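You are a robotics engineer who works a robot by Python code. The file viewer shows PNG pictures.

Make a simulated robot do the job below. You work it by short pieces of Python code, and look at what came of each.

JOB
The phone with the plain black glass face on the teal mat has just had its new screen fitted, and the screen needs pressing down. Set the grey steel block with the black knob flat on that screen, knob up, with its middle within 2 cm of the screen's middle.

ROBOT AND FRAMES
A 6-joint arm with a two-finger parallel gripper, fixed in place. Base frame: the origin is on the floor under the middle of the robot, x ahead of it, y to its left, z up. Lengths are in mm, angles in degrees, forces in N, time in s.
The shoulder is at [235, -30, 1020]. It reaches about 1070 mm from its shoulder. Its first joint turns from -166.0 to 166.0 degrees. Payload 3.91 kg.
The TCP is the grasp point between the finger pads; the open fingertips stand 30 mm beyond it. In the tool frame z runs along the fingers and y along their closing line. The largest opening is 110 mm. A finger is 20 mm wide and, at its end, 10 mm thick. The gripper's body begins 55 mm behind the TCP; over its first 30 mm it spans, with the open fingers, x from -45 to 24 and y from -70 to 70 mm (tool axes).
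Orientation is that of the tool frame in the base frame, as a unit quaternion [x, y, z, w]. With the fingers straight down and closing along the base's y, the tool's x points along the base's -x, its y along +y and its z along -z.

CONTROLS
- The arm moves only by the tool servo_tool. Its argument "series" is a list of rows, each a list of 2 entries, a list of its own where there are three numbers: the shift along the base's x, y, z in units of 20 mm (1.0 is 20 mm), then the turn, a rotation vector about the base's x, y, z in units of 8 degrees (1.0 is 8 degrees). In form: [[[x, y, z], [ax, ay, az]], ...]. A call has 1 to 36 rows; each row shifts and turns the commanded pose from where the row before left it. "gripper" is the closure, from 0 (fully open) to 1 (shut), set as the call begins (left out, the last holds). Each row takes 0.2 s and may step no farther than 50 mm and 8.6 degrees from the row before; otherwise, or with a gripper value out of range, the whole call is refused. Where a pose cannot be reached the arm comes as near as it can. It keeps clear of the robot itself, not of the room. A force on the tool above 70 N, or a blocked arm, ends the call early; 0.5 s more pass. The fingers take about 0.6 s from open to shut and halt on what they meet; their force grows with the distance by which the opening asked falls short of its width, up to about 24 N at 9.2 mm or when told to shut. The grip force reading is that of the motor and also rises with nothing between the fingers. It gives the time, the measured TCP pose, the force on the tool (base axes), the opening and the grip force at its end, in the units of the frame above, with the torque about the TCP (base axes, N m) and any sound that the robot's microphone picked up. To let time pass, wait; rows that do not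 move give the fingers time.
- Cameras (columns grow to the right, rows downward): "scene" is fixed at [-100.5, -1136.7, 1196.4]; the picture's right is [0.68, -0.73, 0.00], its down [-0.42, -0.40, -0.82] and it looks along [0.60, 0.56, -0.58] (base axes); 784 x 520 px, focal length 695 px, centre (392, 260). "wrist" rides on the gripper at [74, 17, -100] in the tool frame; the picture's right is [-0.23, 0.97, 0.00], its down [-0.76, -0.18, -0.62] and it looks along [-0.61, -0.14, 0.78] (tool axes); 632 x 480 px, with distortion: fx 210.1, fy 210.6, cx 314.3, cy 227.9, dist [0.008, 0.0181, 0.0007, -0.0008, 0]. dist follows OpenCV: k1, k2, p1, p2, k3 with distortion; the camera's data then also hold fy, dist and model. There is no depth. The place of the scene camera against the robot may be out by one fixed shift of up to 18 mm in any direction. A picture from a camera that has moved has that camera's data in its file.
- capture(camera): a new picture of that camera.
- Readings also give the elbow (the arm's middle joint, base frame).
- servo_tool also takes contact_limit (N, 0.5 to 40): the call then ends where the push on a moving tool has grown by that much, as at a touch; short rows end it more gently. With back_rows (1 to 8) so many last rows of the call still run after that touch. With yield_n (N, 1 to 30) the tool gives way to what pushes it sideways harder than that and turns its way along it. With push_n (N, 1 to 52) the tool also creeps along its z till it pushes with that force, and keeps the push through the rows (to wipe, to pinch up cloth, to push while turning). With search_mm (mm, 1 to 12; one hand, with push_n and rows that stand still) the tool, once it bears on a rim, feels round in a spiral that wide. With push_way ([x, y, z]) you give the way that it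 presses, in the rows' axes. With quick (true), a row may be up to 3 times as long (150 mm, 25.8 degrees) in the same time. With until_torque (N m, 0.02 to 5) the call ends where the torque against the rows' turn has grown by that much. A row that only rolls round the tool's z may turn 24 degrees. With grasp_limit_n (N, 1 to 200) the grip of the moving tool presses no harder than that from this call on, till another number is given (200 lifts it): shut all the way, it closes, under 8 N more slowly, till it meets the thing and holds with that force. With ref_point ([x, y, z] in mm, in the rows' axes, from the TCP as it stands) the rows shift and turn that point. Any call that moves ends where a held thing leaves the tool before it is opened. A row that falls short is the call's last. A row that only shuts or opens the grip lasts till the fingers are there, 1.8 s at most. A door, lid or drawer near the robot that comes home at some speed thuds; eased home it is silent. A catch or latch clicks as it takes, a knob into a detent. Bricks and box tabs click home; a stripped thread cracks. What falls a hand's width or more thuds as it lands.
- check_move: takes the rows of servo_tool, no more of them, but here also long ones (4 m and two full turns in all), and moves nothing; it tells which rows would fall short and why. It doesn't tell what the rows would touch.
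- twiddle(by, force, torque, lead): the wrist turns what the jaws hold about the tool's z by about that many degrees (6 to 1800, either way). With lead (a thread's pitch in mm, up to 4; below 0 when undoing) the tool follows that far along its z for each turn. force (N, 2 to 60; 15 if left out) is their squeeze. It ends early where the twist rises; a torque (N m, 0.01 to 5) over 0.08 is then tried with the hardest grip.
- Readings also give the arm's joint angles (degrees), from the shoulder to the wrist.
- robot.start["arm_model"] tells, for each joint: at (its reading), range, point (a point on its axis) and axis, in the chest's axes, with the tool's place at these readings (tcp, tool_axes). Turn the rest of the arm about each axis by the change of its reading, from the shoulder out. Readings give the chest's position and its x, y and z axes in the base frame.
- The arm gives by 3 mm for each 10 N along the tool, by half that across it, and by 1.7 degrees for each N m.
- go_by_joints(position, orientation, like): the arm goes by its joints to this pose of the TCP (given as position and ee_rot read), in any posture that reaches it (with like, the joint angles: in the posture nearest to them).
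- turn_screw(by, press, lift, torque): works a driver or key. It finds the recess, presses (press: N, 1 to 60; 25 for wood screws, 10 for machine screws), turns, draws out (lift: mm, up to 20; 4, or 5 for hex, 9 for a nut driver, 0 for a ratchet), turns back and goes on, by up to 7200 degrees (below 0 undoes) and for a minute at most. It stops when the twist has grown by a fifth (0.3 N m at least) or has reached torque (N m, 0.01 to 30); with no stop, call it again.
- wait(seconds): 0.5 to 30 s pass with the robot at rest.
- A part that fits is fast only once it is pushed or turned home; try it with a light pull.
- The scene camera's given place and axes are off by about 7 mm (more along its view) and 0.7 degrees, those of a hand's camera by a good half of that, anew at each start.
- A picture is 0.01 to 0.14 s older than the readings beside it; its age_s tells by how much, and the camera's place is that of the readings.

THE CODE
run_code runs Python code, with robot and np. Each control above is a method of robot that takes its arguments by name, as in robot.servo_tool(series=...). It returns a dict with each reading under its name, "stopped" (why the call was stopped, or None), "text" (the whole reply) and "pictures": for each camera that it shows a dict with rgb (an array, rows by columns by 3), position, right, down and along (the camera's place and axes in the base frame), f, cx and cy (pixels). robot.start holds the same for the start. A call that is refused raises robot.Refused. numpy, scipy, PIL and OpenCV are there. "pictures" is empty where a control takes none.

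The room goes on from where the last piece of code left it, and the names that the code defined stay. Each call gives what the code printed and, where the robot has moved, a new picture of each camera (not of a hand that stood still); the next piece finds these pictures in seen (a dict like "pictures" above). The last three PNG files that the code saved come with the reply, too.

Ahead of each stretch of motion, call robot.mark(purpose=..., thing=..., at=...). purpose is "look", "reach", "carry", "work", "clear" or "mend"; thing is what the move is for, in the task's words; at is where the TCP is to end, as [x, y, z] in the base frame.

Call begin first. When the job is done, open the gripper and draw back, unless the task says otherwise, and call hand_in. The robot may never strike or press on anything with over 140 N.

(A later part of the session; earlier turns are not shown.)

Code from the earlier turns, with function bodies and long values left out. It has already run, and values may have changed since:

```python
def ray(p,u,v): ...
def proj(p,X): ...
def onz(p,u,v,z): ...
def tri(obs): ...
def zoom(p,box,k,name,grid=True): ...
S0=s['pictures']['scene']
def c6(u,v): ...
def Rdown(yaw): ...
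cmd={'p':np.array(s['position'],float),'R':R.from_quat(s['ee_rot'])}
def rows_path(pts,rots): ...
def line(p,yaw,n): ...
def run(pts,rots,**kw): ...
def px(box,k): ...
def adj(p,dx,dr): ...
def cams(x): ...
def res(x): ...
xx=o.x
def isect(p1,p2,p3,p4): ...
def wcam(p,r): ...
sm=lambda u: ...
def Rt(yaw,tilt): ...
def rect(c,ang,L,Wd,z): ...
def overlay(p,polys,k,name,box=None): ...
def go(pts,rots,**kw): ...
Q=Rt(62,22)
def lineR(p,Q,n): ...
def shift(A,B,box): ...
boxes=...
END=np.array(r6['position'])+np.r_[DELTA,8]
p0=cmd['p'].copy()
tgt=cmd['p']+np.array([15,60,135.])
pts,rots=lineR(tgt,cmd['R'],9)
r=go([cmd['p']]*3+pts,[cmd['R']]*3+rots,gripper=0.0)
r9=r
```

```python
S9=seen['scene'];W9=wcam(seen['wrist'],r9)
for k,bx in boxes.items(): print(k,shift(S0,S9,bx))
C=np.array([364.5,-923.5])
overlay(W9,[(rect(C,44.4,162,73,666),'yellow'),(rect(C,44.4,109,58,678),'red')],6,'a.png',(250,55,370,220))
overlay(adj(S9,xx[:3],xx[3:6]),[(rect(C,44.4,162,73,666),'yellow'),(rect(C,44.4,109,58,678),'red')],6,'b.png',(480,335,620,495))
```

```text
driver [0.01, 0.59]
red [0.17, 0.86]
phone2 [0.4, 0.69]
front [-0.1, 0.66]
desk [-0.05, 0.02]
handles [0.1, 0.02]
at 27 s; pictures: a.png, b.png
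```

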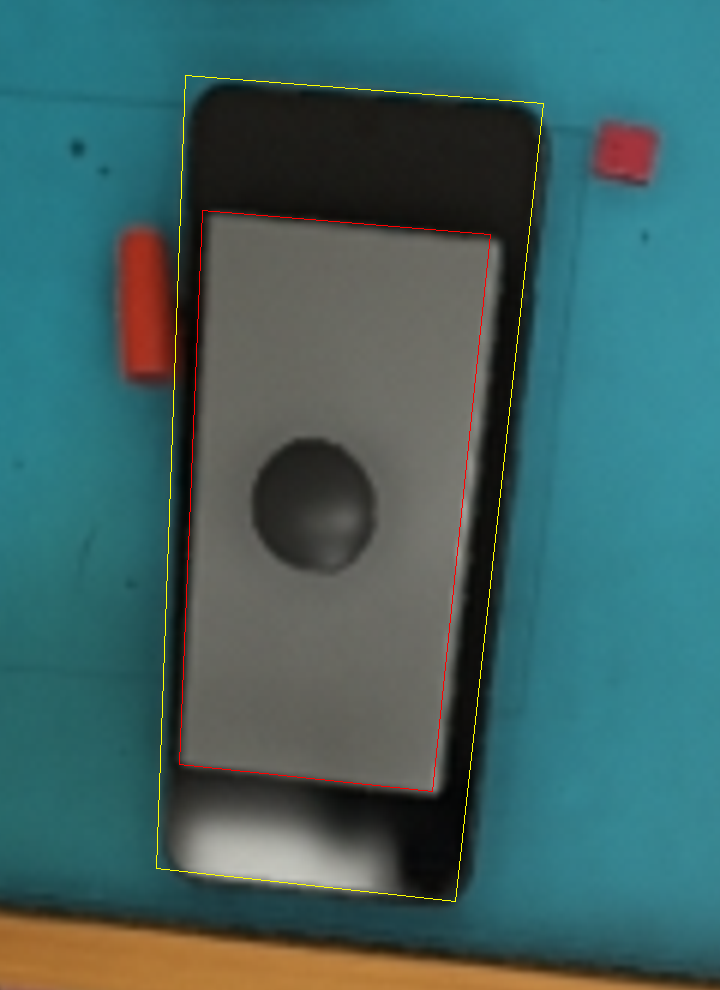

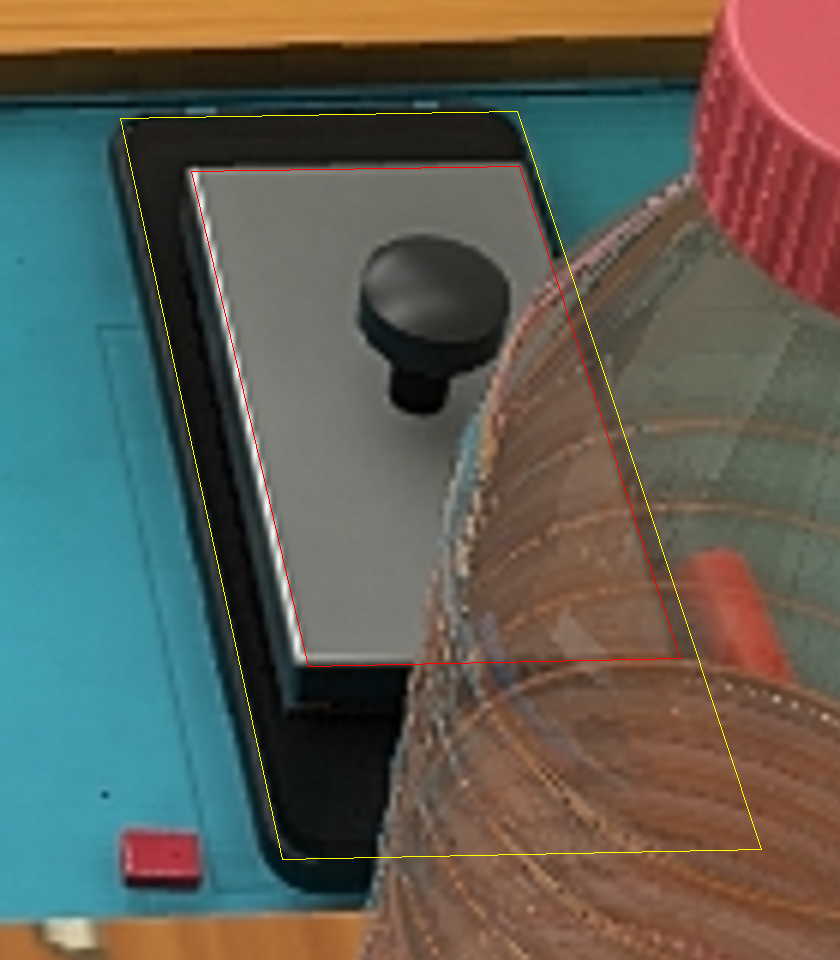

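Request:
hand_in()

```text
Handed in.
```

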